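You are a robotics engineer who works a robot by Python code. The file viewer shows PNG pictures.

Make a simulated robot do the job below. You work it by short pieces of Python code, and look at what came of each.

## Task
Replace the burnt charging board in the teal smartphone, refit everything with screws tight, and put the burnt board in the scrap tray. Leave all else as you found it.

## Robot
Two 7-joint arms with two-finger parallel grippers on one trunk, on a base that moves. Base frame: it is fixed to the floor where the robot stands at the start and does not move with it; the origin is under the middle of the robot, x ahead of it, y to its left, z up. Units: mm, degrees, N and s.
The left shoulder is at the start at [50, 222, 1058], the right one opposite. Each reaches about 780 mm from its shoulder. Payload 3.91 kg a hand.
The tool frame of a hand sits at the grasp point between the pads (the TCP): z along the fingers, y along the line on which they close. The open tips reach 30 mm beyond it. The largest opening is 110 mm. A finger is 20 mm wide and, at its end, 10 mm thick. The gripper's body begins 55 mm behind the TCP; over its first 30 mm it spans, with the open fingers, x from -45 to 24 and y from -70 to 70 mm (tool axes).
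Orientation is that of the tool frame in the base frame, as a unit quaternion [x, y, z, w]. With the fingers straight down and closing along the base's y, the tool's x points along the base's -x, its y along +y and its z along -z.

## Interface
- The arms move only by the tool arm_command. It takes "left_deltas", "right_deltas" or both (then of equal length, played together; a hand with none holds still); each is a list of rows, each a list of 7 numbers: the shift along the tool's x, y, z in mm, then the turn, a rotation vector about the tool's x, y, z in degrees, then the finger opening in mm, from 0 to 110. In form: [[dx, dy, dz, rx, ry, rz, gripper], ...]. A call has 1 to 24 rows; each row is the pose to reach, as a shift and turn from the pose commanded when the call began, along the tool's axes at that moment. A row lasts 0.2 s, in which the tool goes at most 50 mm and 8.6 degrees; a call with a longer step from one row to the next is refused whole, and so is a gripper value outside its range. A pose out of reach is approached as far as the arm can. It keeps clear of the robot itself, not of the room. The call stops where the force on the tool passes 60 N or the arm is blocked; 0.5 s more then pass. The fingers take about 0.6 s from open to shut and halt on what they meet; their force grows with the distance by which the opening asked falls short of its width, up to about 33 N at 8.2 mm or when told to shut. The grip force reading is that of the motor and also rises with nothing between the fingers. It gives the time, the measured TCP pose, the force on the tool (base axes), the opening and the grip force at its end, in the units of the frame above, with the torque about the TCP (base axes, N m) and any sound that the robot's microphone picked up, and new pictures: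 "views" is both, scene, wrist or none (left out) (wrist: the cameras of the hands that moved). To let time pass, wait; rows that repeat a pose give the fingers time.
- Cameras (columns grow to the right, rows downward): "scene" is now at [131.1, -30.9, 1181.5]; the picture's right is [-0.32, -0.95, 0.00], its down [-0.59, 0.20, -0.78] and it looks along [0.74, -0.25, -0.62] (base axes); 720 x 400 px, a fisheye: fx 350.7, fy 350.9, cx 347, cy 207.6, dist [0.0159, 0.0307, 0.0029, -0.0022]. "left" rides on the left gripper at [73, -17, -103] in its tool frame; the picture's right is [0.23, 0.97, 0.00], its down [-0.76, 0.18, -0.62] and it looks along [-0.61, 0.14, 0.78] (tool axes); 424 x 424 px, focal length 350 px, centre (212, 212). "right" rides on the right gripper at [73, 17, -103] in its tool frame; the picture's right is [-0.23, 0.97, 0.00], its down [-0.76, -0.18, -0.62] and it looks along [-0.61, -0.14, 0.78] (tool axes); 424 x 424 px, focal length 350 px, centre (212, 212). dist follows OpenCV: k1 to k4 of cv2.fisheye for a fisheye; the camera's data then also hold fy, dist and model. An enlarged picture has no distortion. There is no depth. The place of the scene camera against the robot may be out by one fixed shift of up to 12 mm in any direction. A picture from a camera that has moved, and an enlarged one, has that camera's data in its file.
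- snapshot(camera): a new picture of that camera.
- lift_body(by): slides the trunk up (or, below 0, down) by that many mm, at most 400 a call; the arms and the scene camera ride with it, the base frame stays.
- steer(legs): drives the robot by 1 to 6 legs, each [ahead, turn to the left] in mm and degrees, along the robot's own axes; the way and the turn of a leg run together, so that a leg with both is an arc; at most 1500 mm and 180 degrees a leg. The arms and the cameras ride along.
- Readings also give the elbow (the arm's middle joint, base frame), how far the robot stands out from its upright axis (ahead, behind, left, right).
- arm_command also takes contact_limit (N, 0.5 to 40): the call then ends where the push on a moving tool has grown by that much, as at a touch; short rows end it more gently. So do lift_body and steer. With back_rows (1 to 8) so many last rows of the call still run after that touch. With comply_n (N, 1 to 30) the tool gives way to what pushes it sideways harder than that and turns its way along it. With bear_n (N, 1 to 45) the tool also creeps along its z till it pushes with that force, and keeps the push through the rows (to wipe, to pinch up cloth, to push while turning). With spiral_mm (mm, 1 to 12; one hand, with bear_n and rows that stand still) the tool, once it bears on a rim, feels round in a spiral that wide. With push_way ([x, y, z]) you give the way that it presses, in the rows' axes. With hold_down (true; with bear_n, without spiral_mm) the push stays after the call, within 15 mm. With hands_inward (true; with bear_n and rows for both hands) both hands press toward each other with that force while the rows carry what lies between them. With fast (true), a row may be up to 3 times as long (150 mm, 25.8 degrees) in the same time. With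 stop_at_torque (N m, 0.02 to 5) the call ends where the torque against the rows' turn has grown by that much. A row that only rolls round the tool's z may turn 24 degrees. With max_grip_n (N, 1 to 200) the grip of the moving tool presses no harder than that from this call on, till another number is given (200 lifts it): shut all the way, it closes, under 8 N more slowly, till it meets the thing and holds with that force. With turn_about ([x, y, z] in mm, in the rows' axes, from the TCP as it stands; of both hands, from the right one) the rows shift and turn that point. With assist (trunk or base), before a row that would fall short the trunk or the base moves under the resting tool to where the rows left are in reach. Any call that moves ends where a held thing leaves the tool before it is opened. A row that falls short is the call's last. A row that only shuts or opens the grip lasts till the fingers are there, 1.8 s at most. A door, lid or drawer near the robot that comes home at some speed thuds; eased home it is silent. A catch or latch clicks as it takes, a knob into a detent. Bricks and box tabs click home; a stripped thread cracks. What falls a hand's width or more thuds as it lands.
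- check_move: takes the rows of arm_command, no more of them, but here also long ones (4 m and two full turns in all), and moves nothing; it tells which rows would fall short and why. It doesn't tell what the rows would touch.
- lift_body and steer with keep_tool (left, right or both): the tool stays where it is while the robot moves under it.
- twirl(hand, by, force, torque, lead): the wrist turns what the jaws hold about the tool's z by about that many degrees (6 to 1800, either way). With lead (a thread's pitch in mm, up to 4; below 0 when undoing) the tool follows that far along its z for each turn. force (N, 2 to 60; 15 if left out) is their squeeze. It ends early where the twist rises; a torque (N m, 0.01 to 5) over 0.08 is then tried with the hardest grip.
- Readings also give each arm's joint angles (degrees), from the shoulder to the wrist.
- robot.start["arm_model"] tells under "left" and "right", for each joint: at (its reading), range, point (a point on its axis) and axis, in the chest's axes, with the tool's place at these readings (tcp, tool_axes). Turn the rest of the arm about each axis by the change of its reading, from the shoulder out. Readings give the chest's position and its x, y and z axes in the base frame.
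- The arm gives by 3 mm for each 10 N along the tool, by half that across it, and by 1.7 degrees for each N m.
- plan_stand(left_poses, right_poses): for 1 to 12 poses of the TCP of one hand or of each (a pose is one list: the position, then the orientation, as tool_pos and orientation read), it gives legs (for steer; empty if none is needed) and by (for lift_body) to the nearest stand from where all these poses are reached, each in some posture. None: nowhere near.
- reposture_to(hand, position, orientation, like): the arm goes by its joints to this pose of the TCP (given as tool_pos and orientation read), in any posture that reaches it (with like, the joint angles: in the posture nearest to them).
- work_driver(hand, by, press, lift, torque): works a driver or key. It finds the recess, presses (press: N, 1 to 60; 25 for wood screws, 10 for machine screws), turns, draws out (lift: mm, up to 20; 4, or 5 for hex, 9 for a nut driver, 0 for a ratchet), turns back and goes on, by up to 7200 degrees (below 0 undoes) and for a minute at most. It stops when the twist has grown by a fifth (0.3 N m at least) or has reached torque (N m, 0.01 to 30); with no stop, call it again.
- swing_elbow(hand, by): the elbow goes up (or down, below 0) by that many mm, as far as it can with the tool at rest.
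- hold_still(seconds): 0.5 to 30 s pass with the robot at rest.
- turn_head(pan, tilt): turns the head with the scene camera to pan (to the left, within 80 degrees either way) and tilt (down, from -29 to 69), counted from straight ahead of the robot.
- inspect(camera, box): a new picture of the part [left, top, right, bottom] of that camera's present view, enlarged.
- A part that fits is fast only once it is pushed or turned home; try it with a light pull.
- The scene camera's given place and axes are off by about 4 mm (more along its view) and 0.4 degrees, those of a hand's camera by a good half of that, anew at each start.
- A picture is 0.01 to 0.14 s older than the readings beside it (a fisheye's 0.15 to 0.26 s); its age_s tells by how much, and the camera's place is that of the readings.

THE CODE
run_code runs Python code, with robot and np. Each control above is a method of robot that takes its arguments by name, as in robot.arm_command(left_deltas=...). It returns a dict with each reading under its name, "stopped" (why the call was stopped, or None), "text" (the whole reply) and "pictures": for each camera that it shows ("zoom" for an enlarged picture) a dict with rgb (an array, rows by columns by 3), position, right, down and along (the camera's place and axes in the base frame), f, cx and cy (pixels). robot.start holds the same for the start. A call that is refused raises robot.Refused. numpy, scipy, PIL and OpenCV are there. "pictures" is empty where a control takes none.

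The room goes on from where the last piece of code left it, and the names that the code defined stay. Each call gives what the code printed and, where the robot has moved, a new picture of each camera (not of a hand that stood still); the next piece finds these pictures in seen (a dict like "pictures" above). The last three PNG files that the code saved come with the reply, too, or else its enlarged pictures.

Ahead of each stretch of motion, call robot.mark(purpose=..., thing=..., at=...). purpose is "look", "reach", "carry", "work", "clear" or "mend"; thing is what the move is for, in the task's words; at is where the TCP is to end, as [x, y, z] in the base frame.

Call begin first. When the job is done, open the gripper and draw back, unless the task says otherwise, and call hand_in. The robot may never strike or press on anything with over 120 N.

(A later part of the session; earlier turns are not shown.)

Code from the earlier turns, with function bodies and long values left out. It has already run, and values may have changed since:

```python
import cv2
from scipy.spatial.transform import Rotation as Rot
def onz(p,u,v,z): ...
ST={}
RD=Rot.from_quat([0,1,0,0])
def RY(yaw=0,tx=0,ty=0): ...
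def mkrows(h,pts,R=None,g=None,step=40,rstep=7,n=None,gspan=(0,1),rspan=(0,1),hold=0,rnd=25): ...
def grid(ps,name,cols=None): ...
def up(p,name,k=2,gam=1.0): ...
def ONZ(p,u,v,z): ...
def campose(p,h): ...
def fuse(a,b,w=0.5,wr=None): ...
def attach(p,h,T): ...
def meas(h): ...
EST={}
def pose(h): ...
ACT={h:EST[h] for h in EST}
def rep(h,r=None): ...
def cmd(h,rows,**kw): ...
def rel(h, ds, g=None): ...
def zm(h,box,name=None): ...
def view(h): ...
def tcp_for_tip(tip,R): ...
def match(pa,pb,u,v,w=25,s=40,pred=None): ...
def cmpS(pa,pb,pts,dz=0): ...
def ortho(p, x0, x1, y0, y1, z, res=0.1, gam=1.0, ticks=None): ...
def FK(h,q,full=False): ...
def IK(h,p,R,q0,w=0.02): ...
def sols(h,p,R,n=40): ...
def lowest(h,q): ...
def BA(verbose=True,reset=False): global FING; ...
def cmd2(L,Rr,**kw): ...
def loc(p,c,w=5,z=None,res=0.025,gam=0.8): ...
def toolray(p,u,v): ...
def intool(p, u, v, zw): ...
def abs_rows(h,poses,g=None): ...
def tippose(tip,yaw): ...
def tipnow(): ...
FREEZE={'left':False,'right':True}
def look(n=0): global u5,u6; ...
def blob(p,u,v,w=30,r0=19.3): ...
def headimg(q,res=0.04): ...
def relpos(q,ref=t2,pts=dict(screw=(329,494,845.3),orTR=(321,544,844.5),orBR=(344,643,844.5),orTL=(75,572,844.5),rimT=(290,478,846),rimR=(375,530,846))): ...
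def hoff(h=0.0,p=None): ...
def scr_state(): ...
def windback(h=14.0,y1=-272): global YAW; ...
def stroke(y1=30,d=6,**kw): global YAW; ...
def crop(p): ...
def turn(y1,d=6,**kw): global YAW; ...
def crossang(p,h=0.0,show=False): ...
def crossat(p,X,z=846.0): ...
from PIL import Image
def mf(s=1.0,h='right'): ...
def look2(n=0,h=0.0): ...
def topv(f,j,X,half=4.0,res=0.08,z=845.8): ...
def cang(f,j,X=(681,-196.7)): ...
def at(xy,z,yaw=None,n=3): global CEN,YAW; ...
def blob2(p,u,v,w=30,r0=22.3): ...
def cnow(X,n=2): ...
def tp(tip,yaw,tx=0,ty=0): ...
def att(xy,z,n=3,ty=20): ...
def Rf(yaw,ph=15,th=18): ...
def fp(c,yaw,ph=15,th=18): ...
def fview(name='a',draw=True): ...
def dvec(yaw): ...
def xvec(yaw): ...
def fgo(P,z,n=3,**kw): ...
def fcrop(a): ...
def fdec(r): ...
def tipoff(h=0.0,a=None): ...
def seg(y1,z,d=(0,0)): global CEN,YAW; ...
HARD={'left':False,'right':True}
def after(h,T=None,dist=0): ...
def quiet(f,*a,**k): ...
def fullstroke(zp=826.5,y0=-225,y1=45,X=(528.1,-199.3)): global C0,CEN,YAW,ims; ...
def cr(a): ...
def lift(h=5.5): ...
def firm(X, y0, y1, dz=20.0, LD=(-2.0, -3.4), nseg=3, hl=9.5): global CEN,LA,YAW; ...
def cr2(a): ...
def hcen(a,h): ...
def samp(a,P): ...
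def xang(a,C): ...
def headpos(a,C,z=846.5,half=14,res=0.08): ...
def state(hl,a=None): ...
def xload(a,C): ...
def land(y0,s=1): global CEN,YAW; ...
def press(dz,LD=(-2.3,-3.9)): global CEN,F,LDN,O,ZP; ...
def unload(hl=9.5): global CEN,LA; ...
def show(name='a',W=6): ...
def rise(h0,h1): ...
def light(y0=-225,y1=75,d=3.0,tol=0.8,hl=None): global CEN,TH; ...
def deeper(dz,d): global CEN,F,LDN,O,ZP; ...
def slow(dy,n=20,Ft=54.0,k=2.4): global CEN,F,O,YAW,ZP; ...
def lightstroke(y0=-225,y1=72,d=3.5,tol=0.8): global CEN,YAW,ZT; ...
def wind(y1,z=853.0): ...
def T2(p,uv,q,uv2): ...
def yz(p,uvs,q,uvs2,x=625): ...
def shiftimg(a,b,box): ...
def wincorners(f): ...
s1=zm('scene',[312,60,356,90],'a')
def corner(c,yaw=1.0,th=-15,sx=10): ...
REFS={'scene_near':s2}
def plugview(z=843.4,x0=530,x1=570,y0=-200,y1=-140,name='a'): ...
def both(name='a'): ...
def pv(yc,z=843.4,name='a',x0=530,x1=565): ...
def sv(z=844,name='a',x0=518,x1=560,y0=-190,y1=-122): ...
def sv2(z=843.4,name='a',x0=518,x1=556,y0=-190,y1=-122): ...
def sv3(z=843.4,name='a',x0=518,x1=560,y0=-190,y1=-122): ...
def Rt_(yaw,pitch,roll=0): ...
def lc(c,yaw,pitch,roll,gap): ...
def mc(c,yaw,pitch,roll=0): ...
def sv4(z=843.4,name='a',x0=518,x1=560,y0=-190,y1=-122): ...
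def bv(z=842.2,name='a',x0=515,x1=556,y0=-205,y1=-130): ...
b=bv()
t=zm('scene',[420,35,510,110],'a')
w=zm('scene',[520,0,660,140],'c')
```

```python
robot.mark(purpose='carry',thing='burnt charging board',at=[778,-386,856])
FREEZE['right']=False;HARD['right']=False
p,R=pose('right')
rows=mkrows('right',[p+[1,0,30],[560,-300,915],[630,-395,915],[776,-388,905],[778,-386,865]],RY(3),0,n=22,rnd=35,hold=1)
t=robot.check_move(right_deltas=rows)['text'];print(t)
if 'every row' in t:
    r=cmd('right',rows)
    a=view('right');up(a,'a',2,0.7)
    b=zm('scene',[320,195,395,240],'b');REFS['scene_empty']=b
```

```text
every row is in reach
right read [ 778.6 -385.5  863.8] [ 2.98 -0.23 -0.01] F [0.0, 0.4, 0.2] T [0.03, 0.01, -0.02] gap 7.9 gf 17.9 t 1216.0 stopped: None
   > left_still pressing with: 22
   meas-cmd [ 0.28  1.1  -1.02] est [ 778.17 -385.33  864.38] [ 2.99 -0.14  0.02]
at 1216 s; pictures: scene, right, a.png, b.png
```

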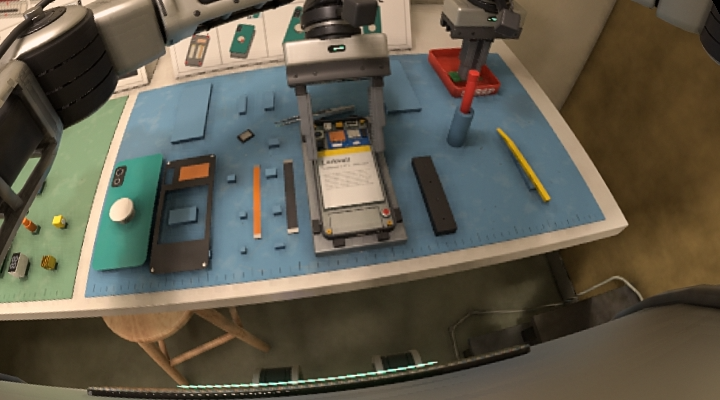

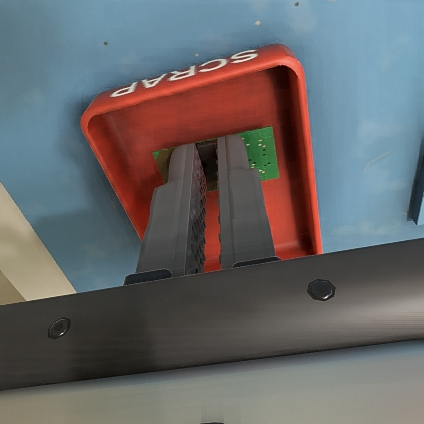

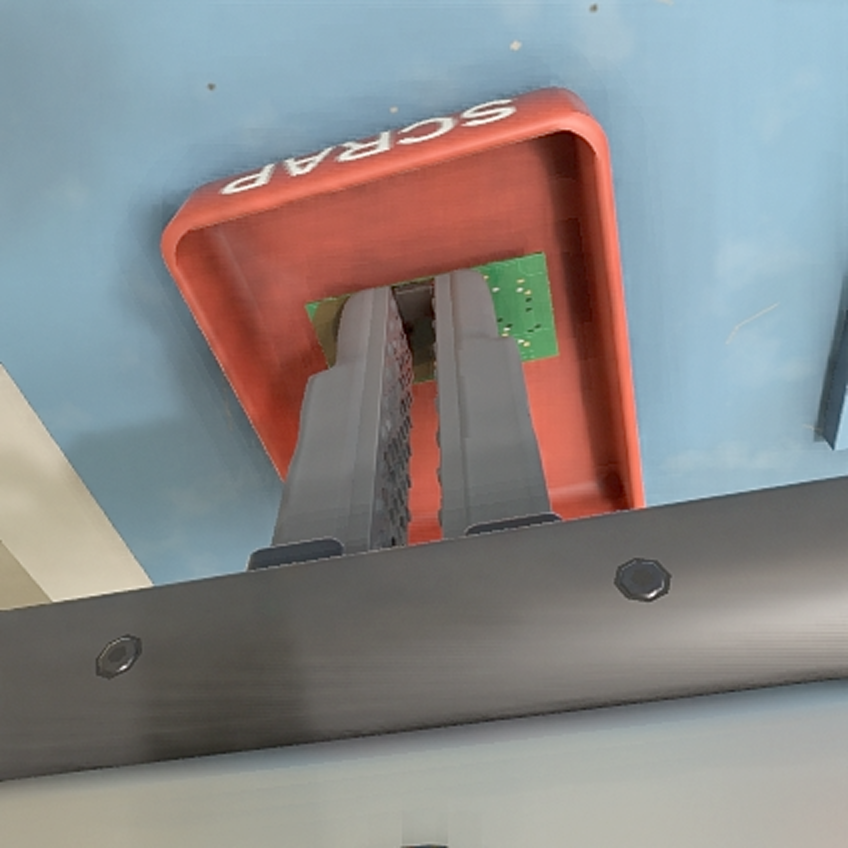

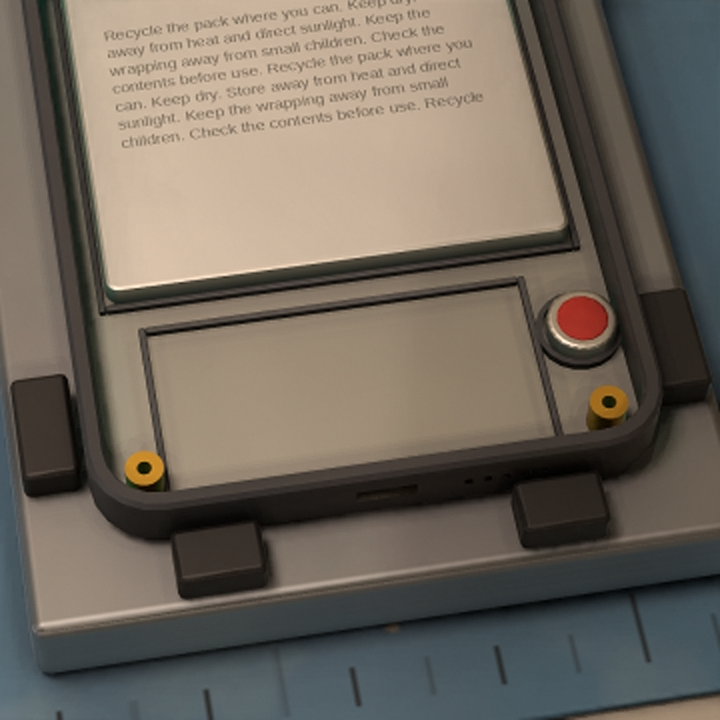

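```python
FREEZE['right']=True;HARD['right']=True
r=cmd('right',rel('right',[[0,0,z] for z in (-3,-6,-7.5,-8.5,-9.3,-10.1,-10.9,-11.7,-12.5)],0),contact_limit=2.0)
b=zm('scene',[220,115,280,160]);A=ortho(b,680,725,-65,-20,825.3,0.08,0.7,5);SPK=b
Image.fromarray(A).save('a.png')
c=zm('scene',[190,0,420,90],'c')
for u,v in ((32*2,0),):pass
print(onz.__doc__)
print([ONZ(s1_,u,v,822.5) for s1_ in [] ])
```

```text
right read [ 777.9 -385.7  856.8] [ 2.98 -0.11 -0.  ] F [-0.1, -0.3, 0.8] T [0.0, -0.02, 0.02] gap 7.9 gf 17.7 t 1217.7 stopped: stopped in row 6 (right hand): the force on the tool changed by as much as was asked; the commanded pose now lies on the row's line, as far along as the tool got
   > left_still pressing with: 22
   > stopped in row 6 (right hand): the force on the tool changed by as much as was asked; the commanded pose now lies on the row's line, as far along as the tool got
   est [ 779.15 -385.66  856.99]
None
[]
at 1218 s; pictures: scene, right, a.png, c.png
```

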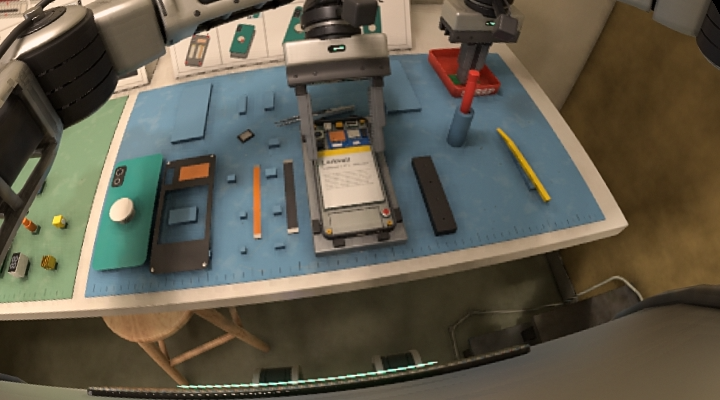

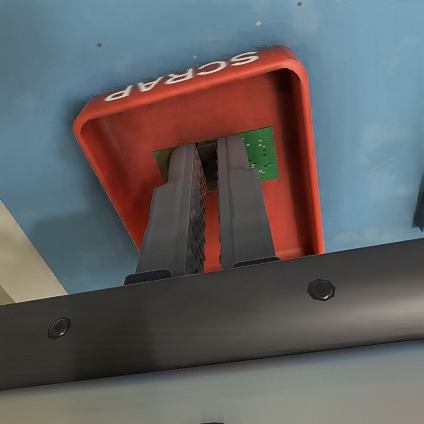

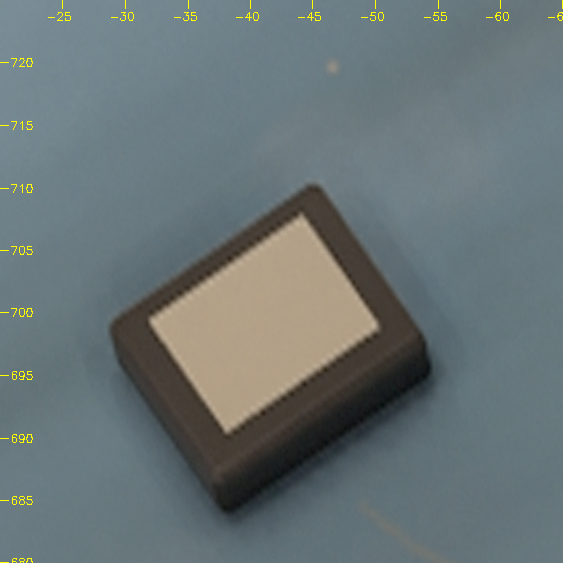

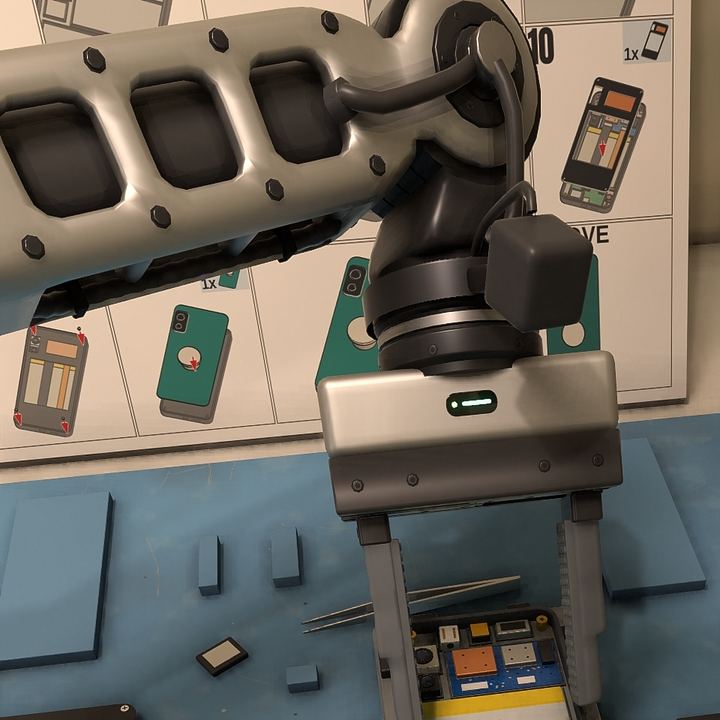

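```python
Q=[ONZ(s1,u,v,822.5) for u,v in ((215,324),(474,296),(496,380),(231,407))];print(np.round(Q,1))
Pp=[ONZ(s1,u,v,825.3) for u,v in ((346,354),(390,351),(395,373),(351,377))];print(np.round(Pp,1),np.mean(Pp,0))
d=Q[0]-Q[1]+Q[3]-Q[2];YB=np.degrees(np.arctan2(-d[0],d[1]));print('yaw',YB)
robot.mark(purpose='reach',thing='new charging board and speaker',at=[815,-178,868])
pc=np.mean(Pp,0);u=np.array([np.cos(np.radians(YB)),np.sin(np.radians(YB)),0])
tb=pc+u*5.7;tb[2]=868
FREEZE['right']=False;HARD['right']=False
pr,_=pose('right')
pre=rel('right',[[0,0,0],[0,0,0.5]],[14,14]);
Rr=pre+mkrows('right',[pr+[0,0,45],[805,-290,905],tb+[0,0,25],tb],RY(YB),14,n=21,rnd=25,hold=1)
for row in Rr: row[6]=14.
after('left');pl,Rl=pose('left');EST['left']=(pl-[0,0,9.5],Rl)
us=np.array([np.cos(np.radians(34.4)),np.sin(np.radians(34.4)),0])
ps,Rs=mc(np.array([699.2,-41.1,832])+us*2.0,34.4,-13)
L=mkrows('left',[pl+[5,0,30],[690,-60,905],ps],Rs,25,n=15,rnd=25,rspan=(0.15,0.9),gspan=(0.3,0.8),hold=1)
for i in range(0,16,2): print(i,np.round(EST['left'][0]+Rl.apply(L[i][:3])),np.round(pr+pose('right')[1].apply(Rr[i][:3])))
L2=L+[L[-1]]*(len(Rr)-len(L))
t=robot.check_move(left_deltas=L2,right_deltas=Rr)['text'];print(t)
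```

```text
[[ 827.8 -148.1  822.5]
 [ 829.3 -200.   822.5]
 [ 802.6 -200.4  822.5]
 [ 801.8 -148.8  822.5]]
[[ 810.9 -172.2  825.3]
 [ 810.6 -180.8  825.3]
 [ 803.7 -180.9  825.3]
 [ 803.7 -172.3  825.3]] [ 807.22 -176.56  825.3 ]
yaw 1.2240592457160242
0 [ 639. -167.  869.] [ 779. -386.  857.]
2 [ 641. -167.  887.] [ 779. -386.  859.]
4 [ 652. -148.  906.] [ 779. -386.  872.]
6 [ 666. -116.  906.] [ 781. -380.  897.]
8 [679. -84. 905.] [ 789. -349.  903.]
10 [693. -56. 894.] [ 798. -315.  904.]
12 [701. -42. 871.] [ 805. -282.  904.]
14 [703. -38. 863.] [ 808. -248.  901.]
every row is in reach
at 1218 s; pictures: scene
```

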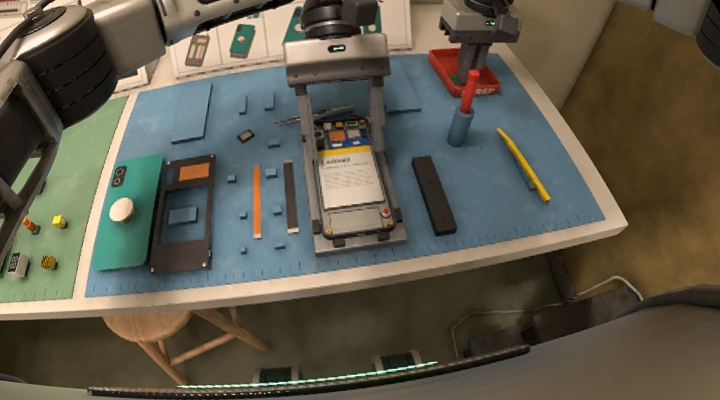

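```python
r=cmd2(L2,Rr)
def fdraw(A,h,x1,y1,res):
    p,R=ACT[h];g=ST[h+'_finger_gap']/2
    for s in(1,-1):
        P=[p+R.apply([x,s*y,30]) for x,y in((10,g),(10,g+10),(-10,g+10),(-10,g))]
        cv2.polylines(A,[np.array([[(y1-q[1])/res,(x1-q[0])/res] for q in P]).round().astype(np.int32)],True,(255,0,0),1)
    return A
a=zm('left',[130,40,300,190]);A=fdraw(ortho(a,680,725,-70,-12,825.3,0.08,0.6,5),'left',725,-12,0.08);Image.fromarray(A).save('a.png')
b=zm('right',[110,40,310,190]);B=fdraw(ortho(b,795,835,-210,-140,825.3,0.08,0.6,5),'right',835,-140,0.08);Image.fromarray(B).save('b.png')
c=zm('scene',[420,35,510,110],'c')
```

```text
left read [702.2 -38.7 865.5] [ 33.48   8.48 -11.76] F [0.6, 0.1, 0.4] T [-0.01, 0.02, 0.03] gap 24.7 gf 0.0 t 1223.5 stopped: None
  !! off by [-1.37  0.42  2.85]
   meas-cmd [-1.37  0.42  2.85] est [701.96 -37.86 866.33] [ 33.55   8.51 -11.62]
right read [ 811.  -175.   869.8] [1.49 0.11 0.23] F [-0.8, 0.4, 1.2] T [-0.02, -0.03, -0.01] gap 14.3 gf 0.1 t 1223.5 stopped: None
   meas-cmd [-1.7   1.16  0.79] est [ 811.98 -175.8   868.44] [1.37 0.04 0.09]
at 1223 s; pictures: scene, right, left, a.png, b.png, c.png
```

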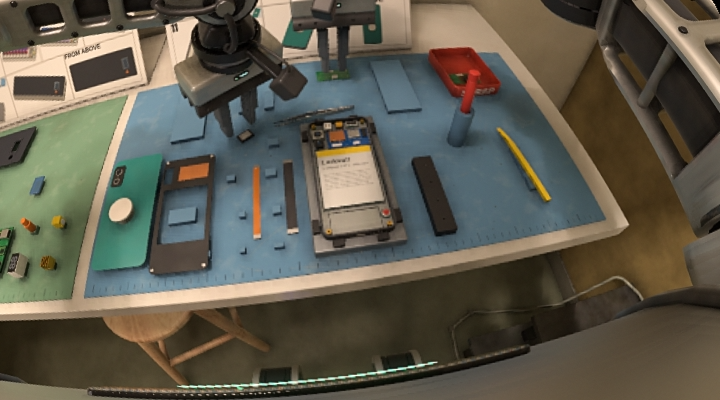

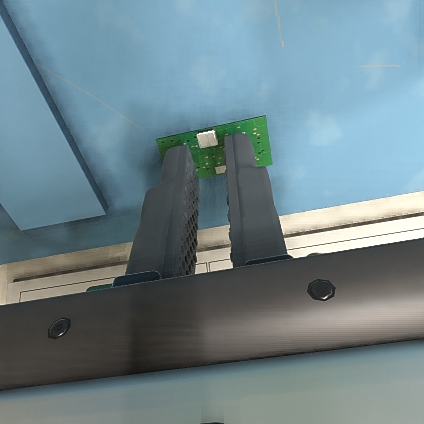

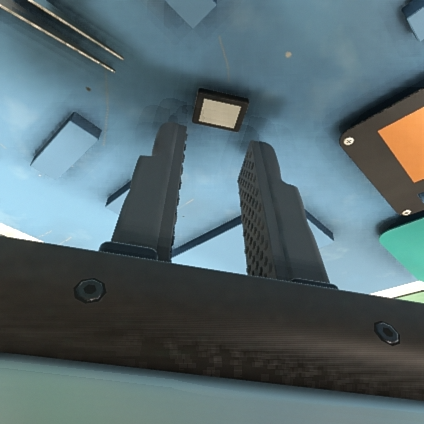

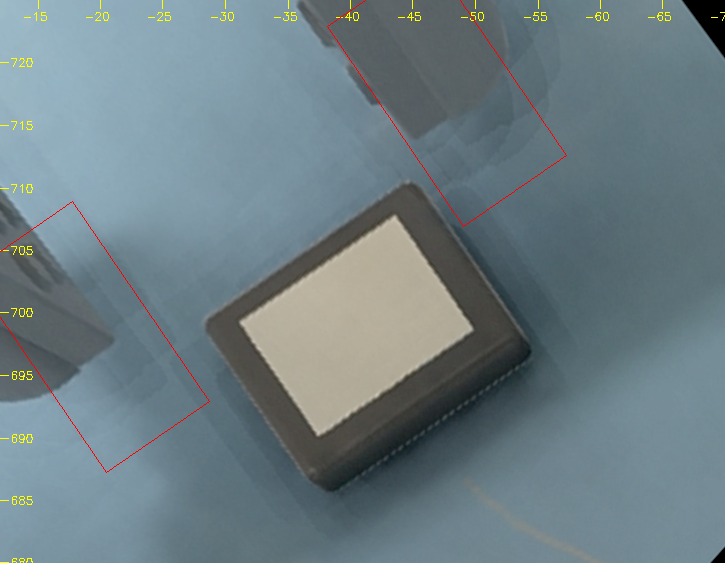

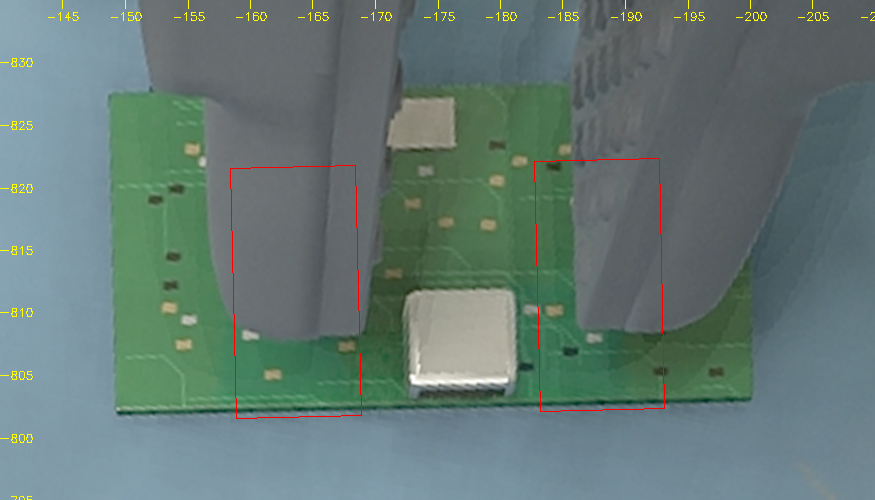

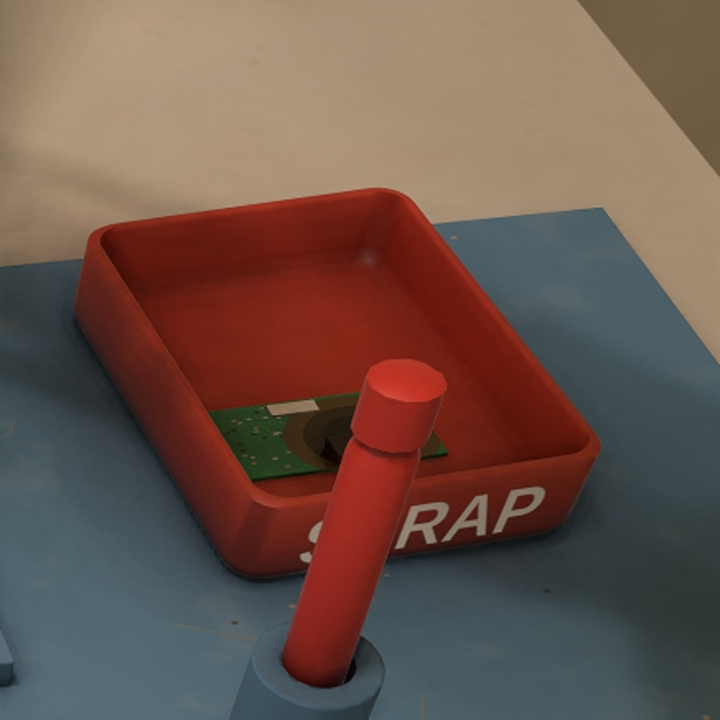

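```python
FREEZE['left']=True;HARD['left']=True;FREEZE['right']=True;HARD['right']=True
r=cmd('left',rel('left',[[0.68,-0.46,z] for z in (-4,-8,-10,-11,-11.8,-12.6,-13.4,-14.2,-15)]),contact_limit=2.5)
p,R=pose('left');print(p+R.apply([10,0,30]))
r=cmd('right',abs_rows('right',[(np.array([813.2,-176.8,z]),RY(0.9)) for z in (864,859,856,854.5,853.7,853,852.3,851.6,850.9,850.2)]),contact_limit=2.5)
a=zm('left',[130,70,300,190]);A=fdraw(ortho(a,680,725,-70,-12,825.3,0.08,0.6,5),'left',725,-12,0.08);Image.fromarray(A).save('a.png')
b=zm('right',[110,50,310,200]);B=fdraw(ortho(b,795,835,-210,-140,825.3,0.08,0.6,5),'right',835,-140,0.08);Image.fromarray(B).save('b.png')
```

```text
left read [703.4 -39.4 853.3] [ 33.48   8.48 -11.76] F [0.1, 0.9, 0.6] T [0.02, 0.0, 0.02] gap 24.7 gf 0.0 t 1225.6 stopped: stopped in row 8 (left hand): the force on the tool changed by as much as was asked; the commanded pose now lies on the row's line, as far along as the tool got
   > stopped in row 8 (left hand): the force on the tool changed by as much as was asked; the commanded pose now lies on the row's line, as far along as the tool got
   est [703.08 -39.33 853.62]
[701.13 -40.39 822.07]
right read [ 813.3 -177.   851.6] [0.92 0.11 0.23] F [0.6, -0.7, -0.5] T [-0.06, -0.01, 0.0] gap 14.3 gf 0.2 t 1227.3 stopped: stopped in row 6 (right hand): the force on the tool changed by as much as was asked; the commanded pose now lies on the row's line, as far along as the tool got
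   > stopped in row 6 (right hand): the force on the tool changed by as much as was asked; the commanded pose now lies on the row's line, as far along as the tool got
   est [ 813.05 -176.87  852.29]
at 1227 s; pictures: scene, right, left, a.png, b.png
```

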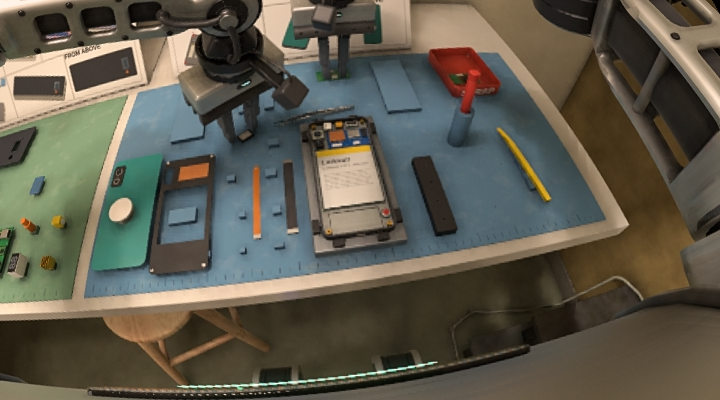

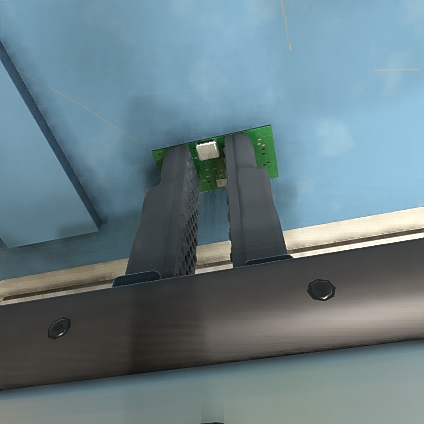

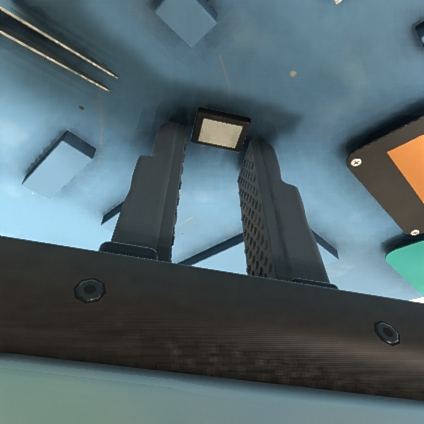

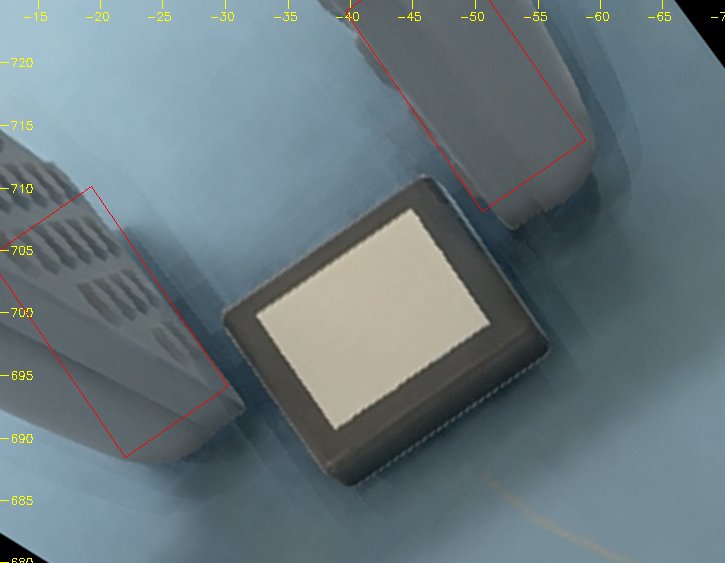

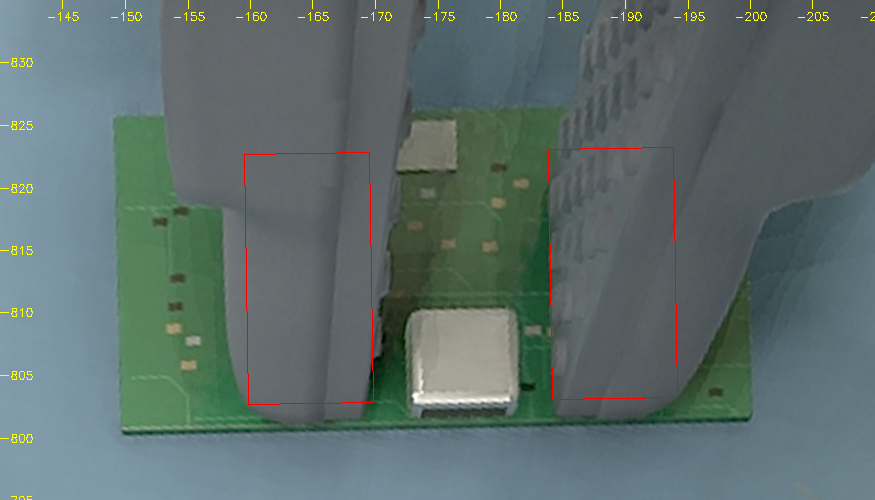

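```python
robot.mark(purpose='carry',thing='new charging board and speaker',at=[535,-169,872])
r=cmd2(rel('left',[[0.1,-0.2,1.0]]*7,[25,0,0,0,0,0,0]),rel('right',[[0,-0.2,0.1]]*7,[14,0,0,0,0,0,0]),max_grip_n=16)
r=cmd2(rel('left',[[0,0,z] for z in (1.5,4,8,10)],0),rel('right',[[0,0,z] for z in (1.5,4,8,10)],0))
a=zm('left',[130,70,300,190]);b=zm('right',[110,50,310,200]);HELD_B=b;HELD_S=a
grid([cv2.resize((255*(q['rgb']/255.)**0.65).astype(np.uint8),None,fx=1.7,fy=1.7,interpolation=cv2.INTER_CUBIC) for q in (a,b)],'a')
```

```text
left read [703.5 -38.9 855.1] [ 33.48   8.48 -11.76] F [-0.1, -0.2, -0.9] T [0.01, -0.03, -0.02] gap 20.1 gf 14.9 t 1229.0 stopped: None
right read [ 812.2 -175.4  854.3] [0.92 0.11 0.12] F [-0.7, 0.0, -0.7] T [-0.06, 0.03, -0.02] gap 8.3 gf 16.1 t 1229.0 stopped: None
   > left_mean force: [0.0, 0.08, 0.19]
   > right_mean force: [-0.06, 0.14, 0.46]
left read [703.3 -37.7 864.5] [ 33.48   8.48 -11.76] F [0.5, -0.3, -0.7] T [-0.01, 0.0, -0.01] gap 20.1 gf 15.3 t 1230.2 stopped: None
right read [ 812.8 -176.4  863.1] [0.92 0.11 0.12] F [0.2, 0.0, 0.0] T [0.01, -0.03, 0.03] gap 8.3 gf 16.1 t 1230.2 stopped: None
at 1230 s; pictures: scene, right, left, a.png
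```

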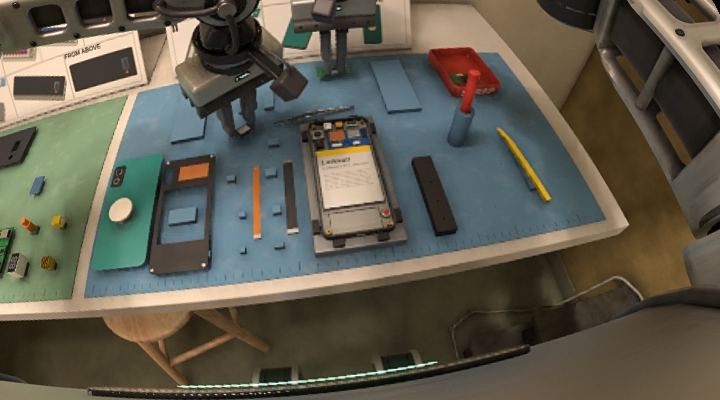

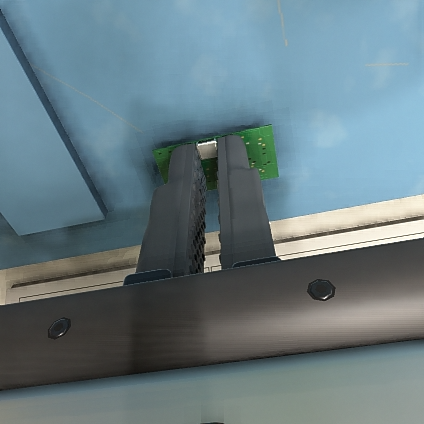

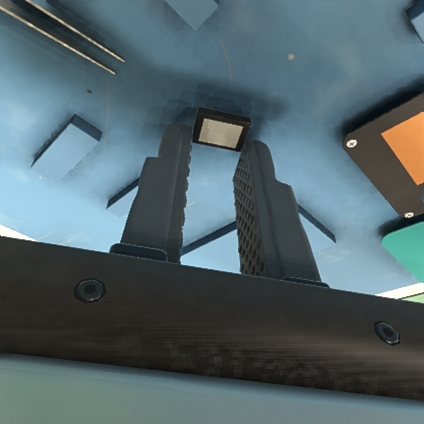

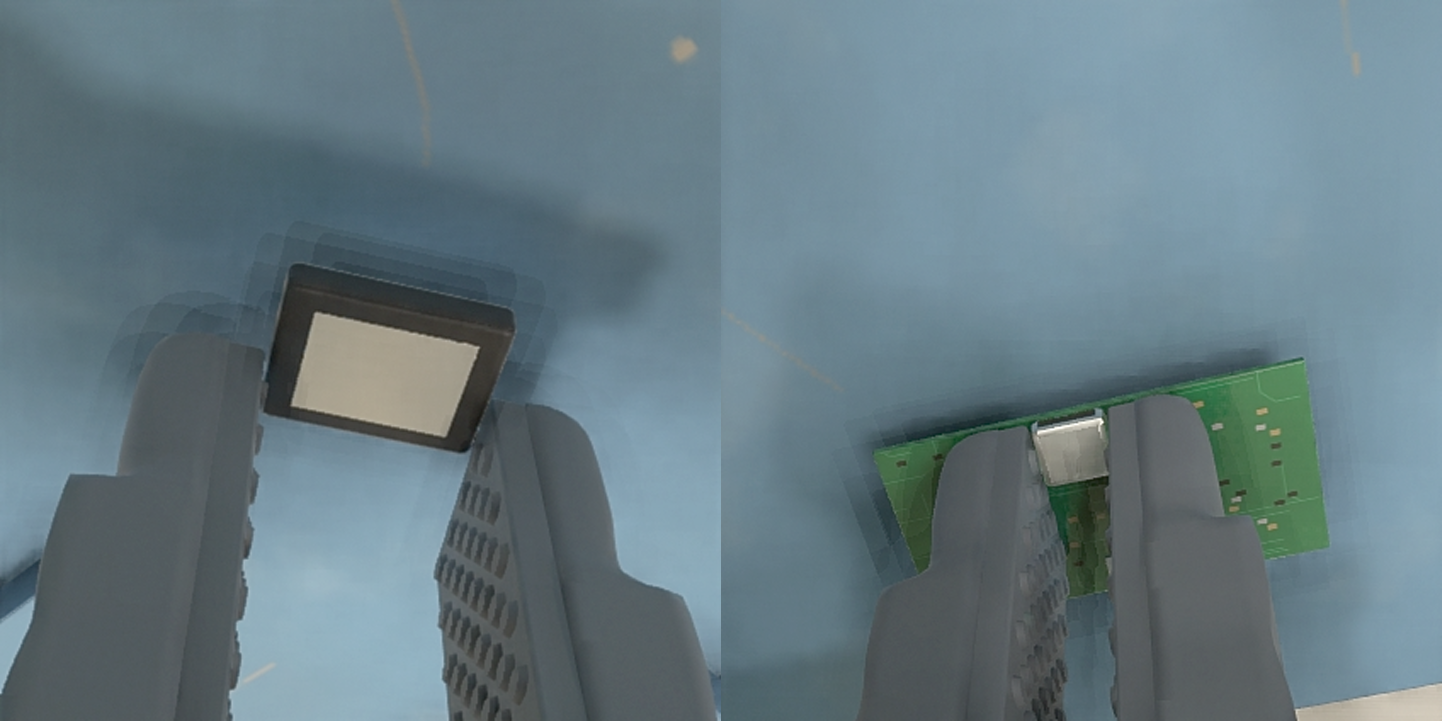

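```python
FREEZE['left']=False;HARD['left']=False;FREEZE['right']=False;HARD['right']=False
pl,Rl=pose('left');pr,Rr_=pose('right')
RS=Rot.from_euler('z',1-34.4,degrees=True)*Rl;print((RS*RD.inv()).as_euler('zxy',degrees=True))
L=mkrows('left',[pl+[-5,8,25],[560,0,895]],RS,0,n=13,rnd=20)
Rr=[[0,0,0,0,0,0,0.]]*2+mkrows('right',[pr+[-5,-8,32],[680,-195,897],[540,-170,895],[535.3,-169,881]],RY(1),0,n=17,rnd=25,hold=1)
L=L+[L[-1]]*(len(Rr)-len(L))
t=robot.check_move(left_deltas=L,right_deltas=Rr)['text'];print(t)
if 'every row' in t:
    r=cmd2(L,Rr)
    b=zm('right',[110,50,310,200]);p,R=ACT['right']
    Image.fromarray(np.vstack([ortho(b,515,556,-205,-130,z,0.08,0.6,5) for z in (840.3,p[2]-30.2)])).save('a.png')
```

```text
[  0.94   0.69 -14.42]
every row is in reach
left read [560.    0.6 895.7] [  1.07   0.71 -14.36] F [-1.1, -0.2, -0.4] T [0.01, 0.01, -0.03] gap 20.1 gf 15.1 t 1234.4 stopped: None
   meas-cmd [0.01 1.02 0.92] est [560.     0.54 895.49] [  1.04   0.71 -14.38]
right read [ 536.  -169.3  881.8] [0.92 0.11 0.23] F [-0.4, 0.0, 0.3] T [-0.04, 0.01, 0.01] gap 8.3 gf 16.2 t 1234.4 stopped: None
   meas-cmd [0.49 0.06 0.78] est [ 535.59 -168.97  881.46] [0.96 0.07 0.11]
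at 1234 s; pictures: scene, right, left, a.png
```

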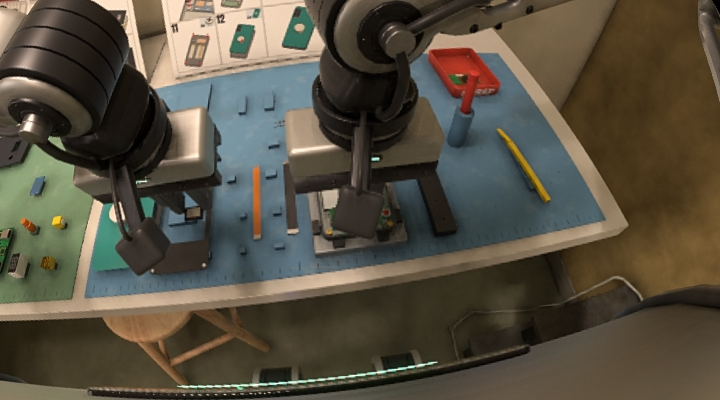

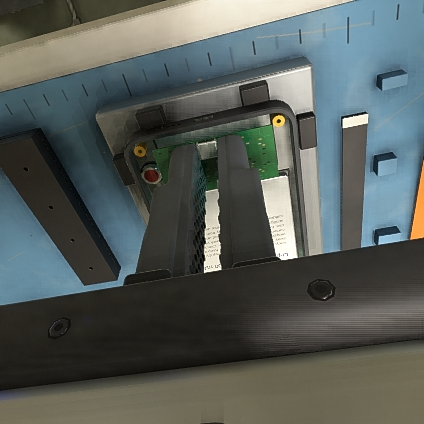

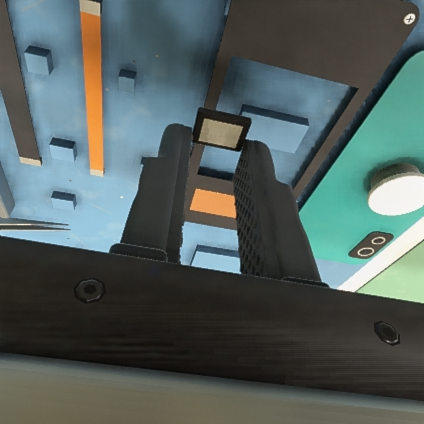

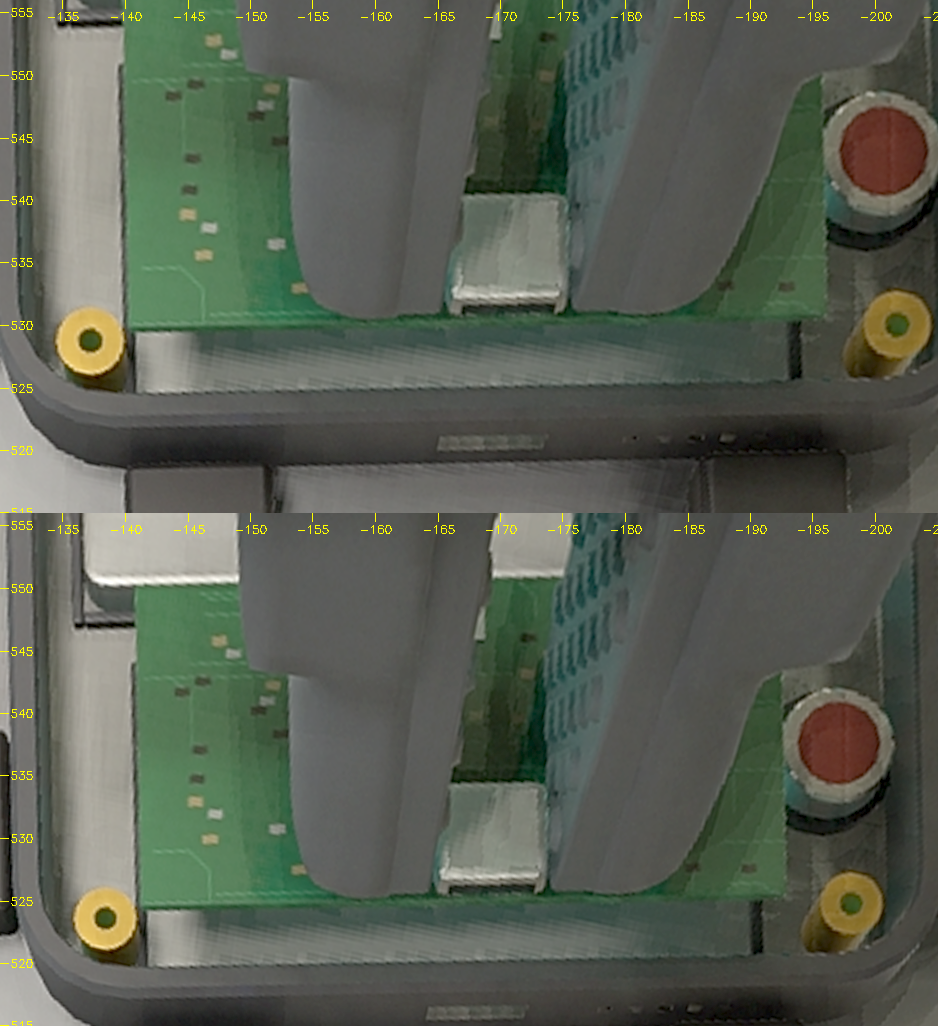

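```python
FREEZE['right']=True;HARD['right']=True
r=cmd('right',rel('right',[[0,-0.2,z] for z in (-2,-5,-7.5,-8.5,-8.5)],0))
def bv2(name='a'):
    b=zm('right',[110,50,310,200]);p,R=ACT['right']
    Image.fromarray(np.vstack([ortho(q,515,556,-205,-130,840.3,0.08,0.6,5) for q in (b,REFS['board_seated_grip'])])).save(name+'.png');return b
b=bv2()
```

```text
right read [ 534.8 -170.4  874.5] [0.92 0.11 0.23] F [0.3, 0.0, -0.1] T [0.03, -0.01, -0.01] gap 8.3 gf 15.9 t 1235.5 stopped: None
at 1236 s; pictures: scene, right, a.png
```

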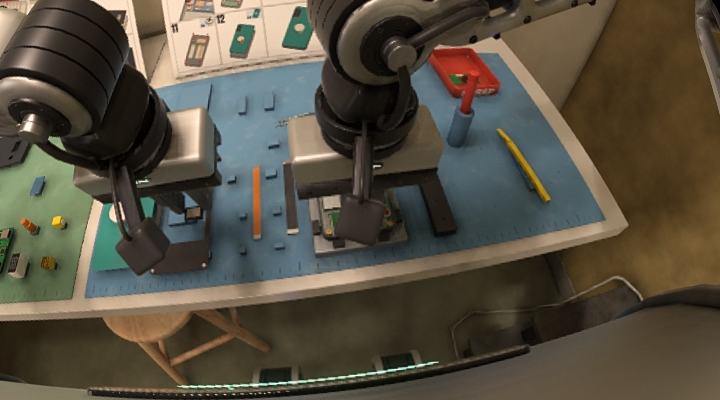

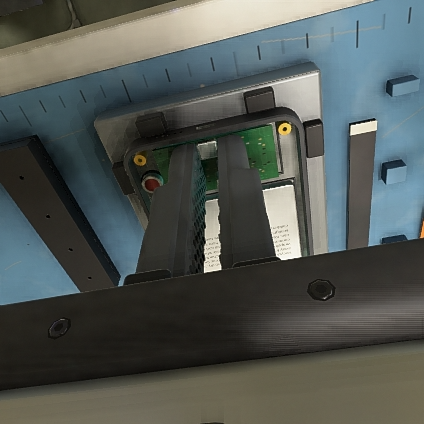

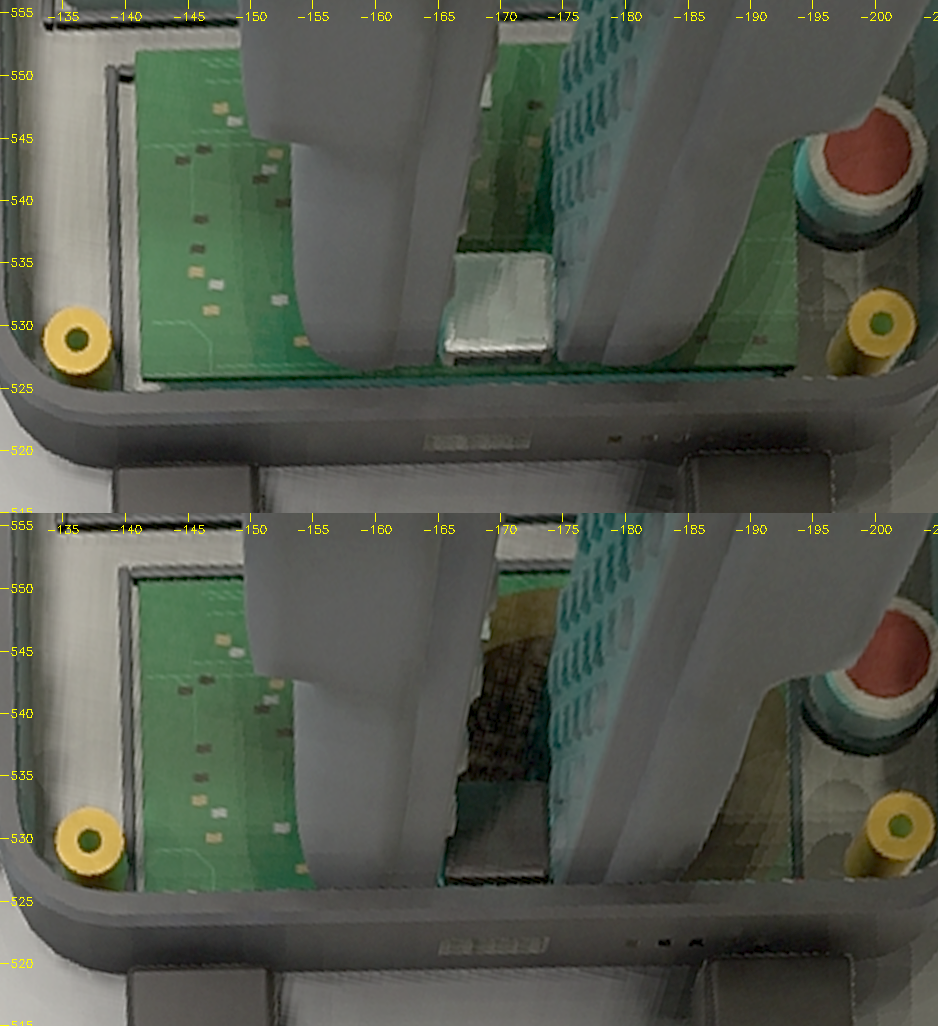

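```python
robot.mark(purpose='work',thing='new charging board',at=[535.4,-168,870.5])
r=cmd('right',rel('right',[[0,1.1,-0.6],[0,1.1,-1.3],[0,1.1,-2.0],[0,1.1,-2.7],[0,1.1,-3.4],[0,1.1,-4.1],[0,1.1,-4.8],[0,1.1,-5.5]],0),contact_limit=2.5)
b=bv2()
```

```text
right read [ 535.3 -167.6  871.3] [0.92 0.11 0.12] F [0.6, -0.7, 0.4] T [0.02, -0.03, -0.01] gap 8.3 gf 16.7 t 1236.8 stopped: stopped in row 4 (right hand): the force on the tool changed by as much as was asked; the commanded pose now lies on the row's line, as far along as the tool got
   > stopped in row 4 (right hand): the force on the tool changed by as much as was asked; the commanded pose now lies on the row's line, as far along as the tool got
   est [ 534.74 -167.81  872.25]
at 1237 s; pictures: scene, a.png
```

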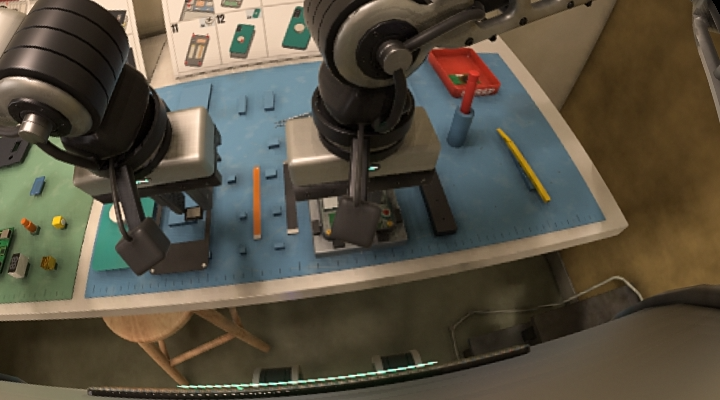

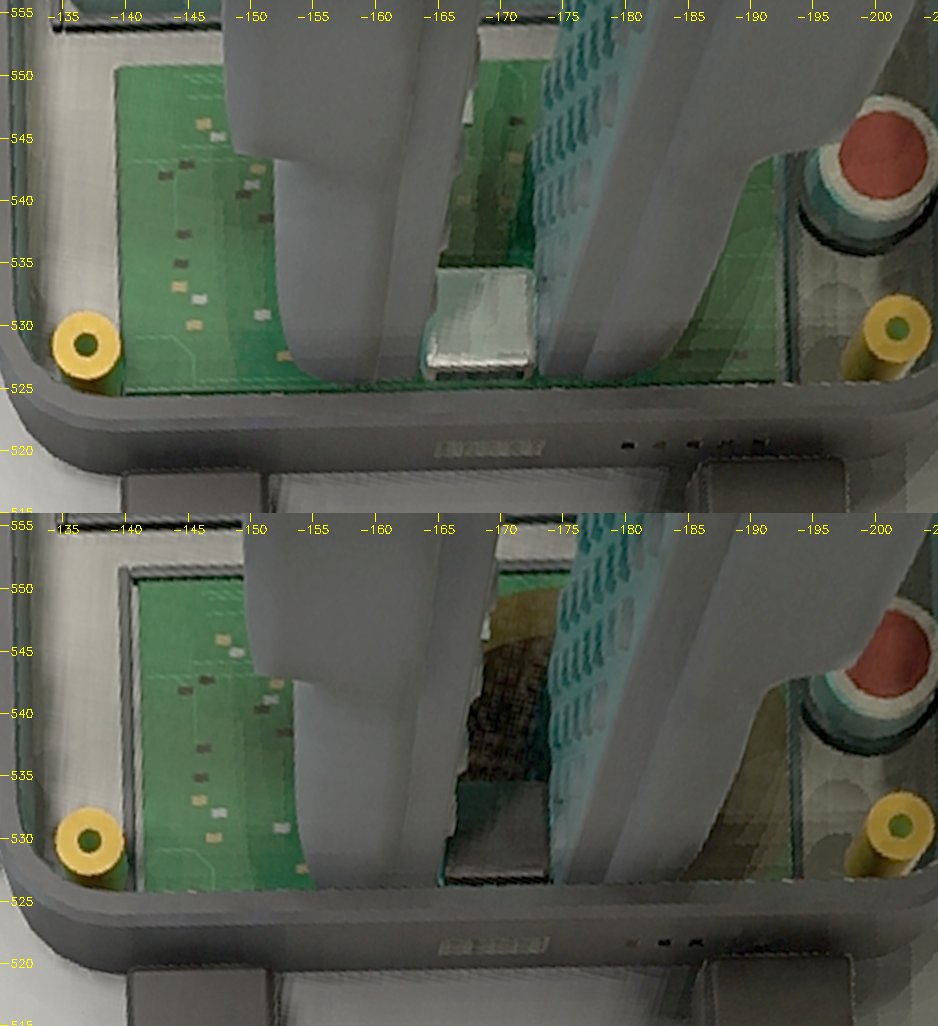

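```python
r=cmd('right',rel('right',[[-0.2,-0.5,0],[-0.5,-1.0,-0.1],[-0.6,-1.3,-0.3],[-0.6,-1.3,-0.8],[-0.6,-1.3,-1.3],[-0.6,-1.3,-1.3],[-0.6,-1.3,-1.3]],0))
b=bv2()
```

```text
right read [ 535.6 -169.9  870.8] [0.92 0.11 0.12] F [-0.5, 0.8, 0.3] T [-0.01, 0.04, 0.0] gap 8.3 gf 16.1 t 1238.3 stopped: None
   > left_mean force: [-0.32, -0.33, 0.13]
   > right_mean force: [0.0, 0.69, -0.02]
at 1238 s; pictures: scene, a.png
```

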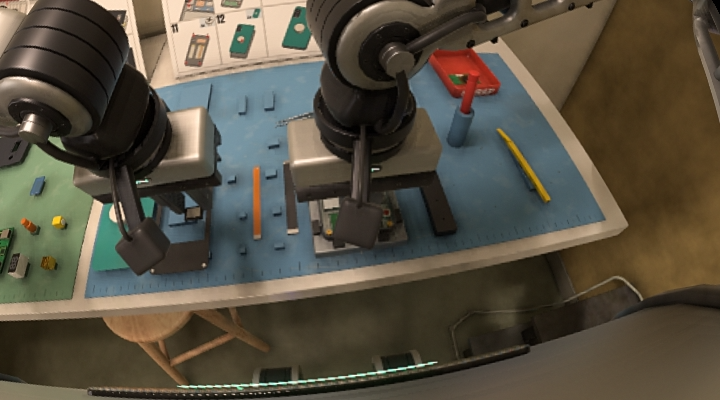

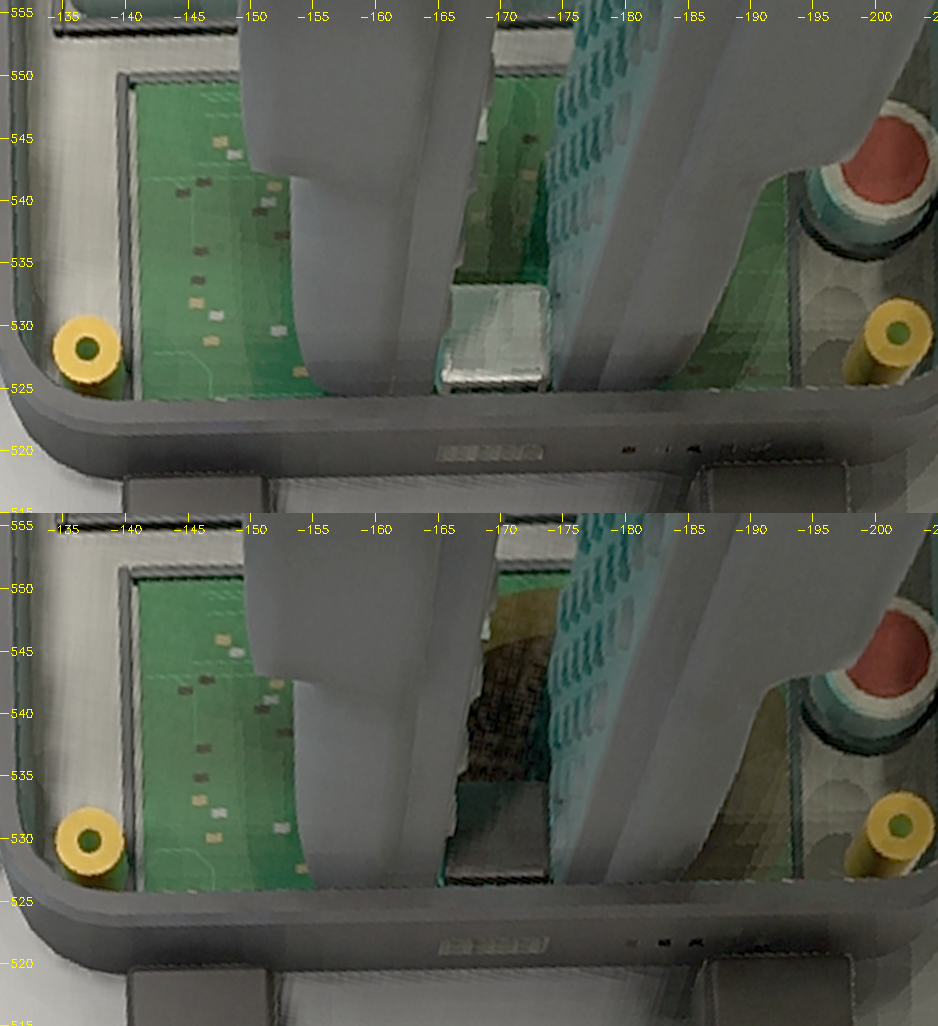

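```python
r=cmd('right',rel('right',[[0,0.2,-0.8],[0,0.2,-1.6],[0,0.1,-2.4],[0,0,-3.2],[0,0,-3.6],[0,0,-3.6],[0,0,-3.6]],0))
b=bv2()
```

```text
right read [ 535.1 -169.9  870.5] [1.03 0.34 0.12] F [0.2, 1.7, 7.8] T [-0.02, 0.06, 0.0] gap 8.3 gf 16.1 t 1239.8 stopped: None
   > left_mean force: [0.14, 0.27, 0.12]
   > right_mean force: [0.42, 0.94, 8.14]
at 1240 s; pictures: scene, a.png
```

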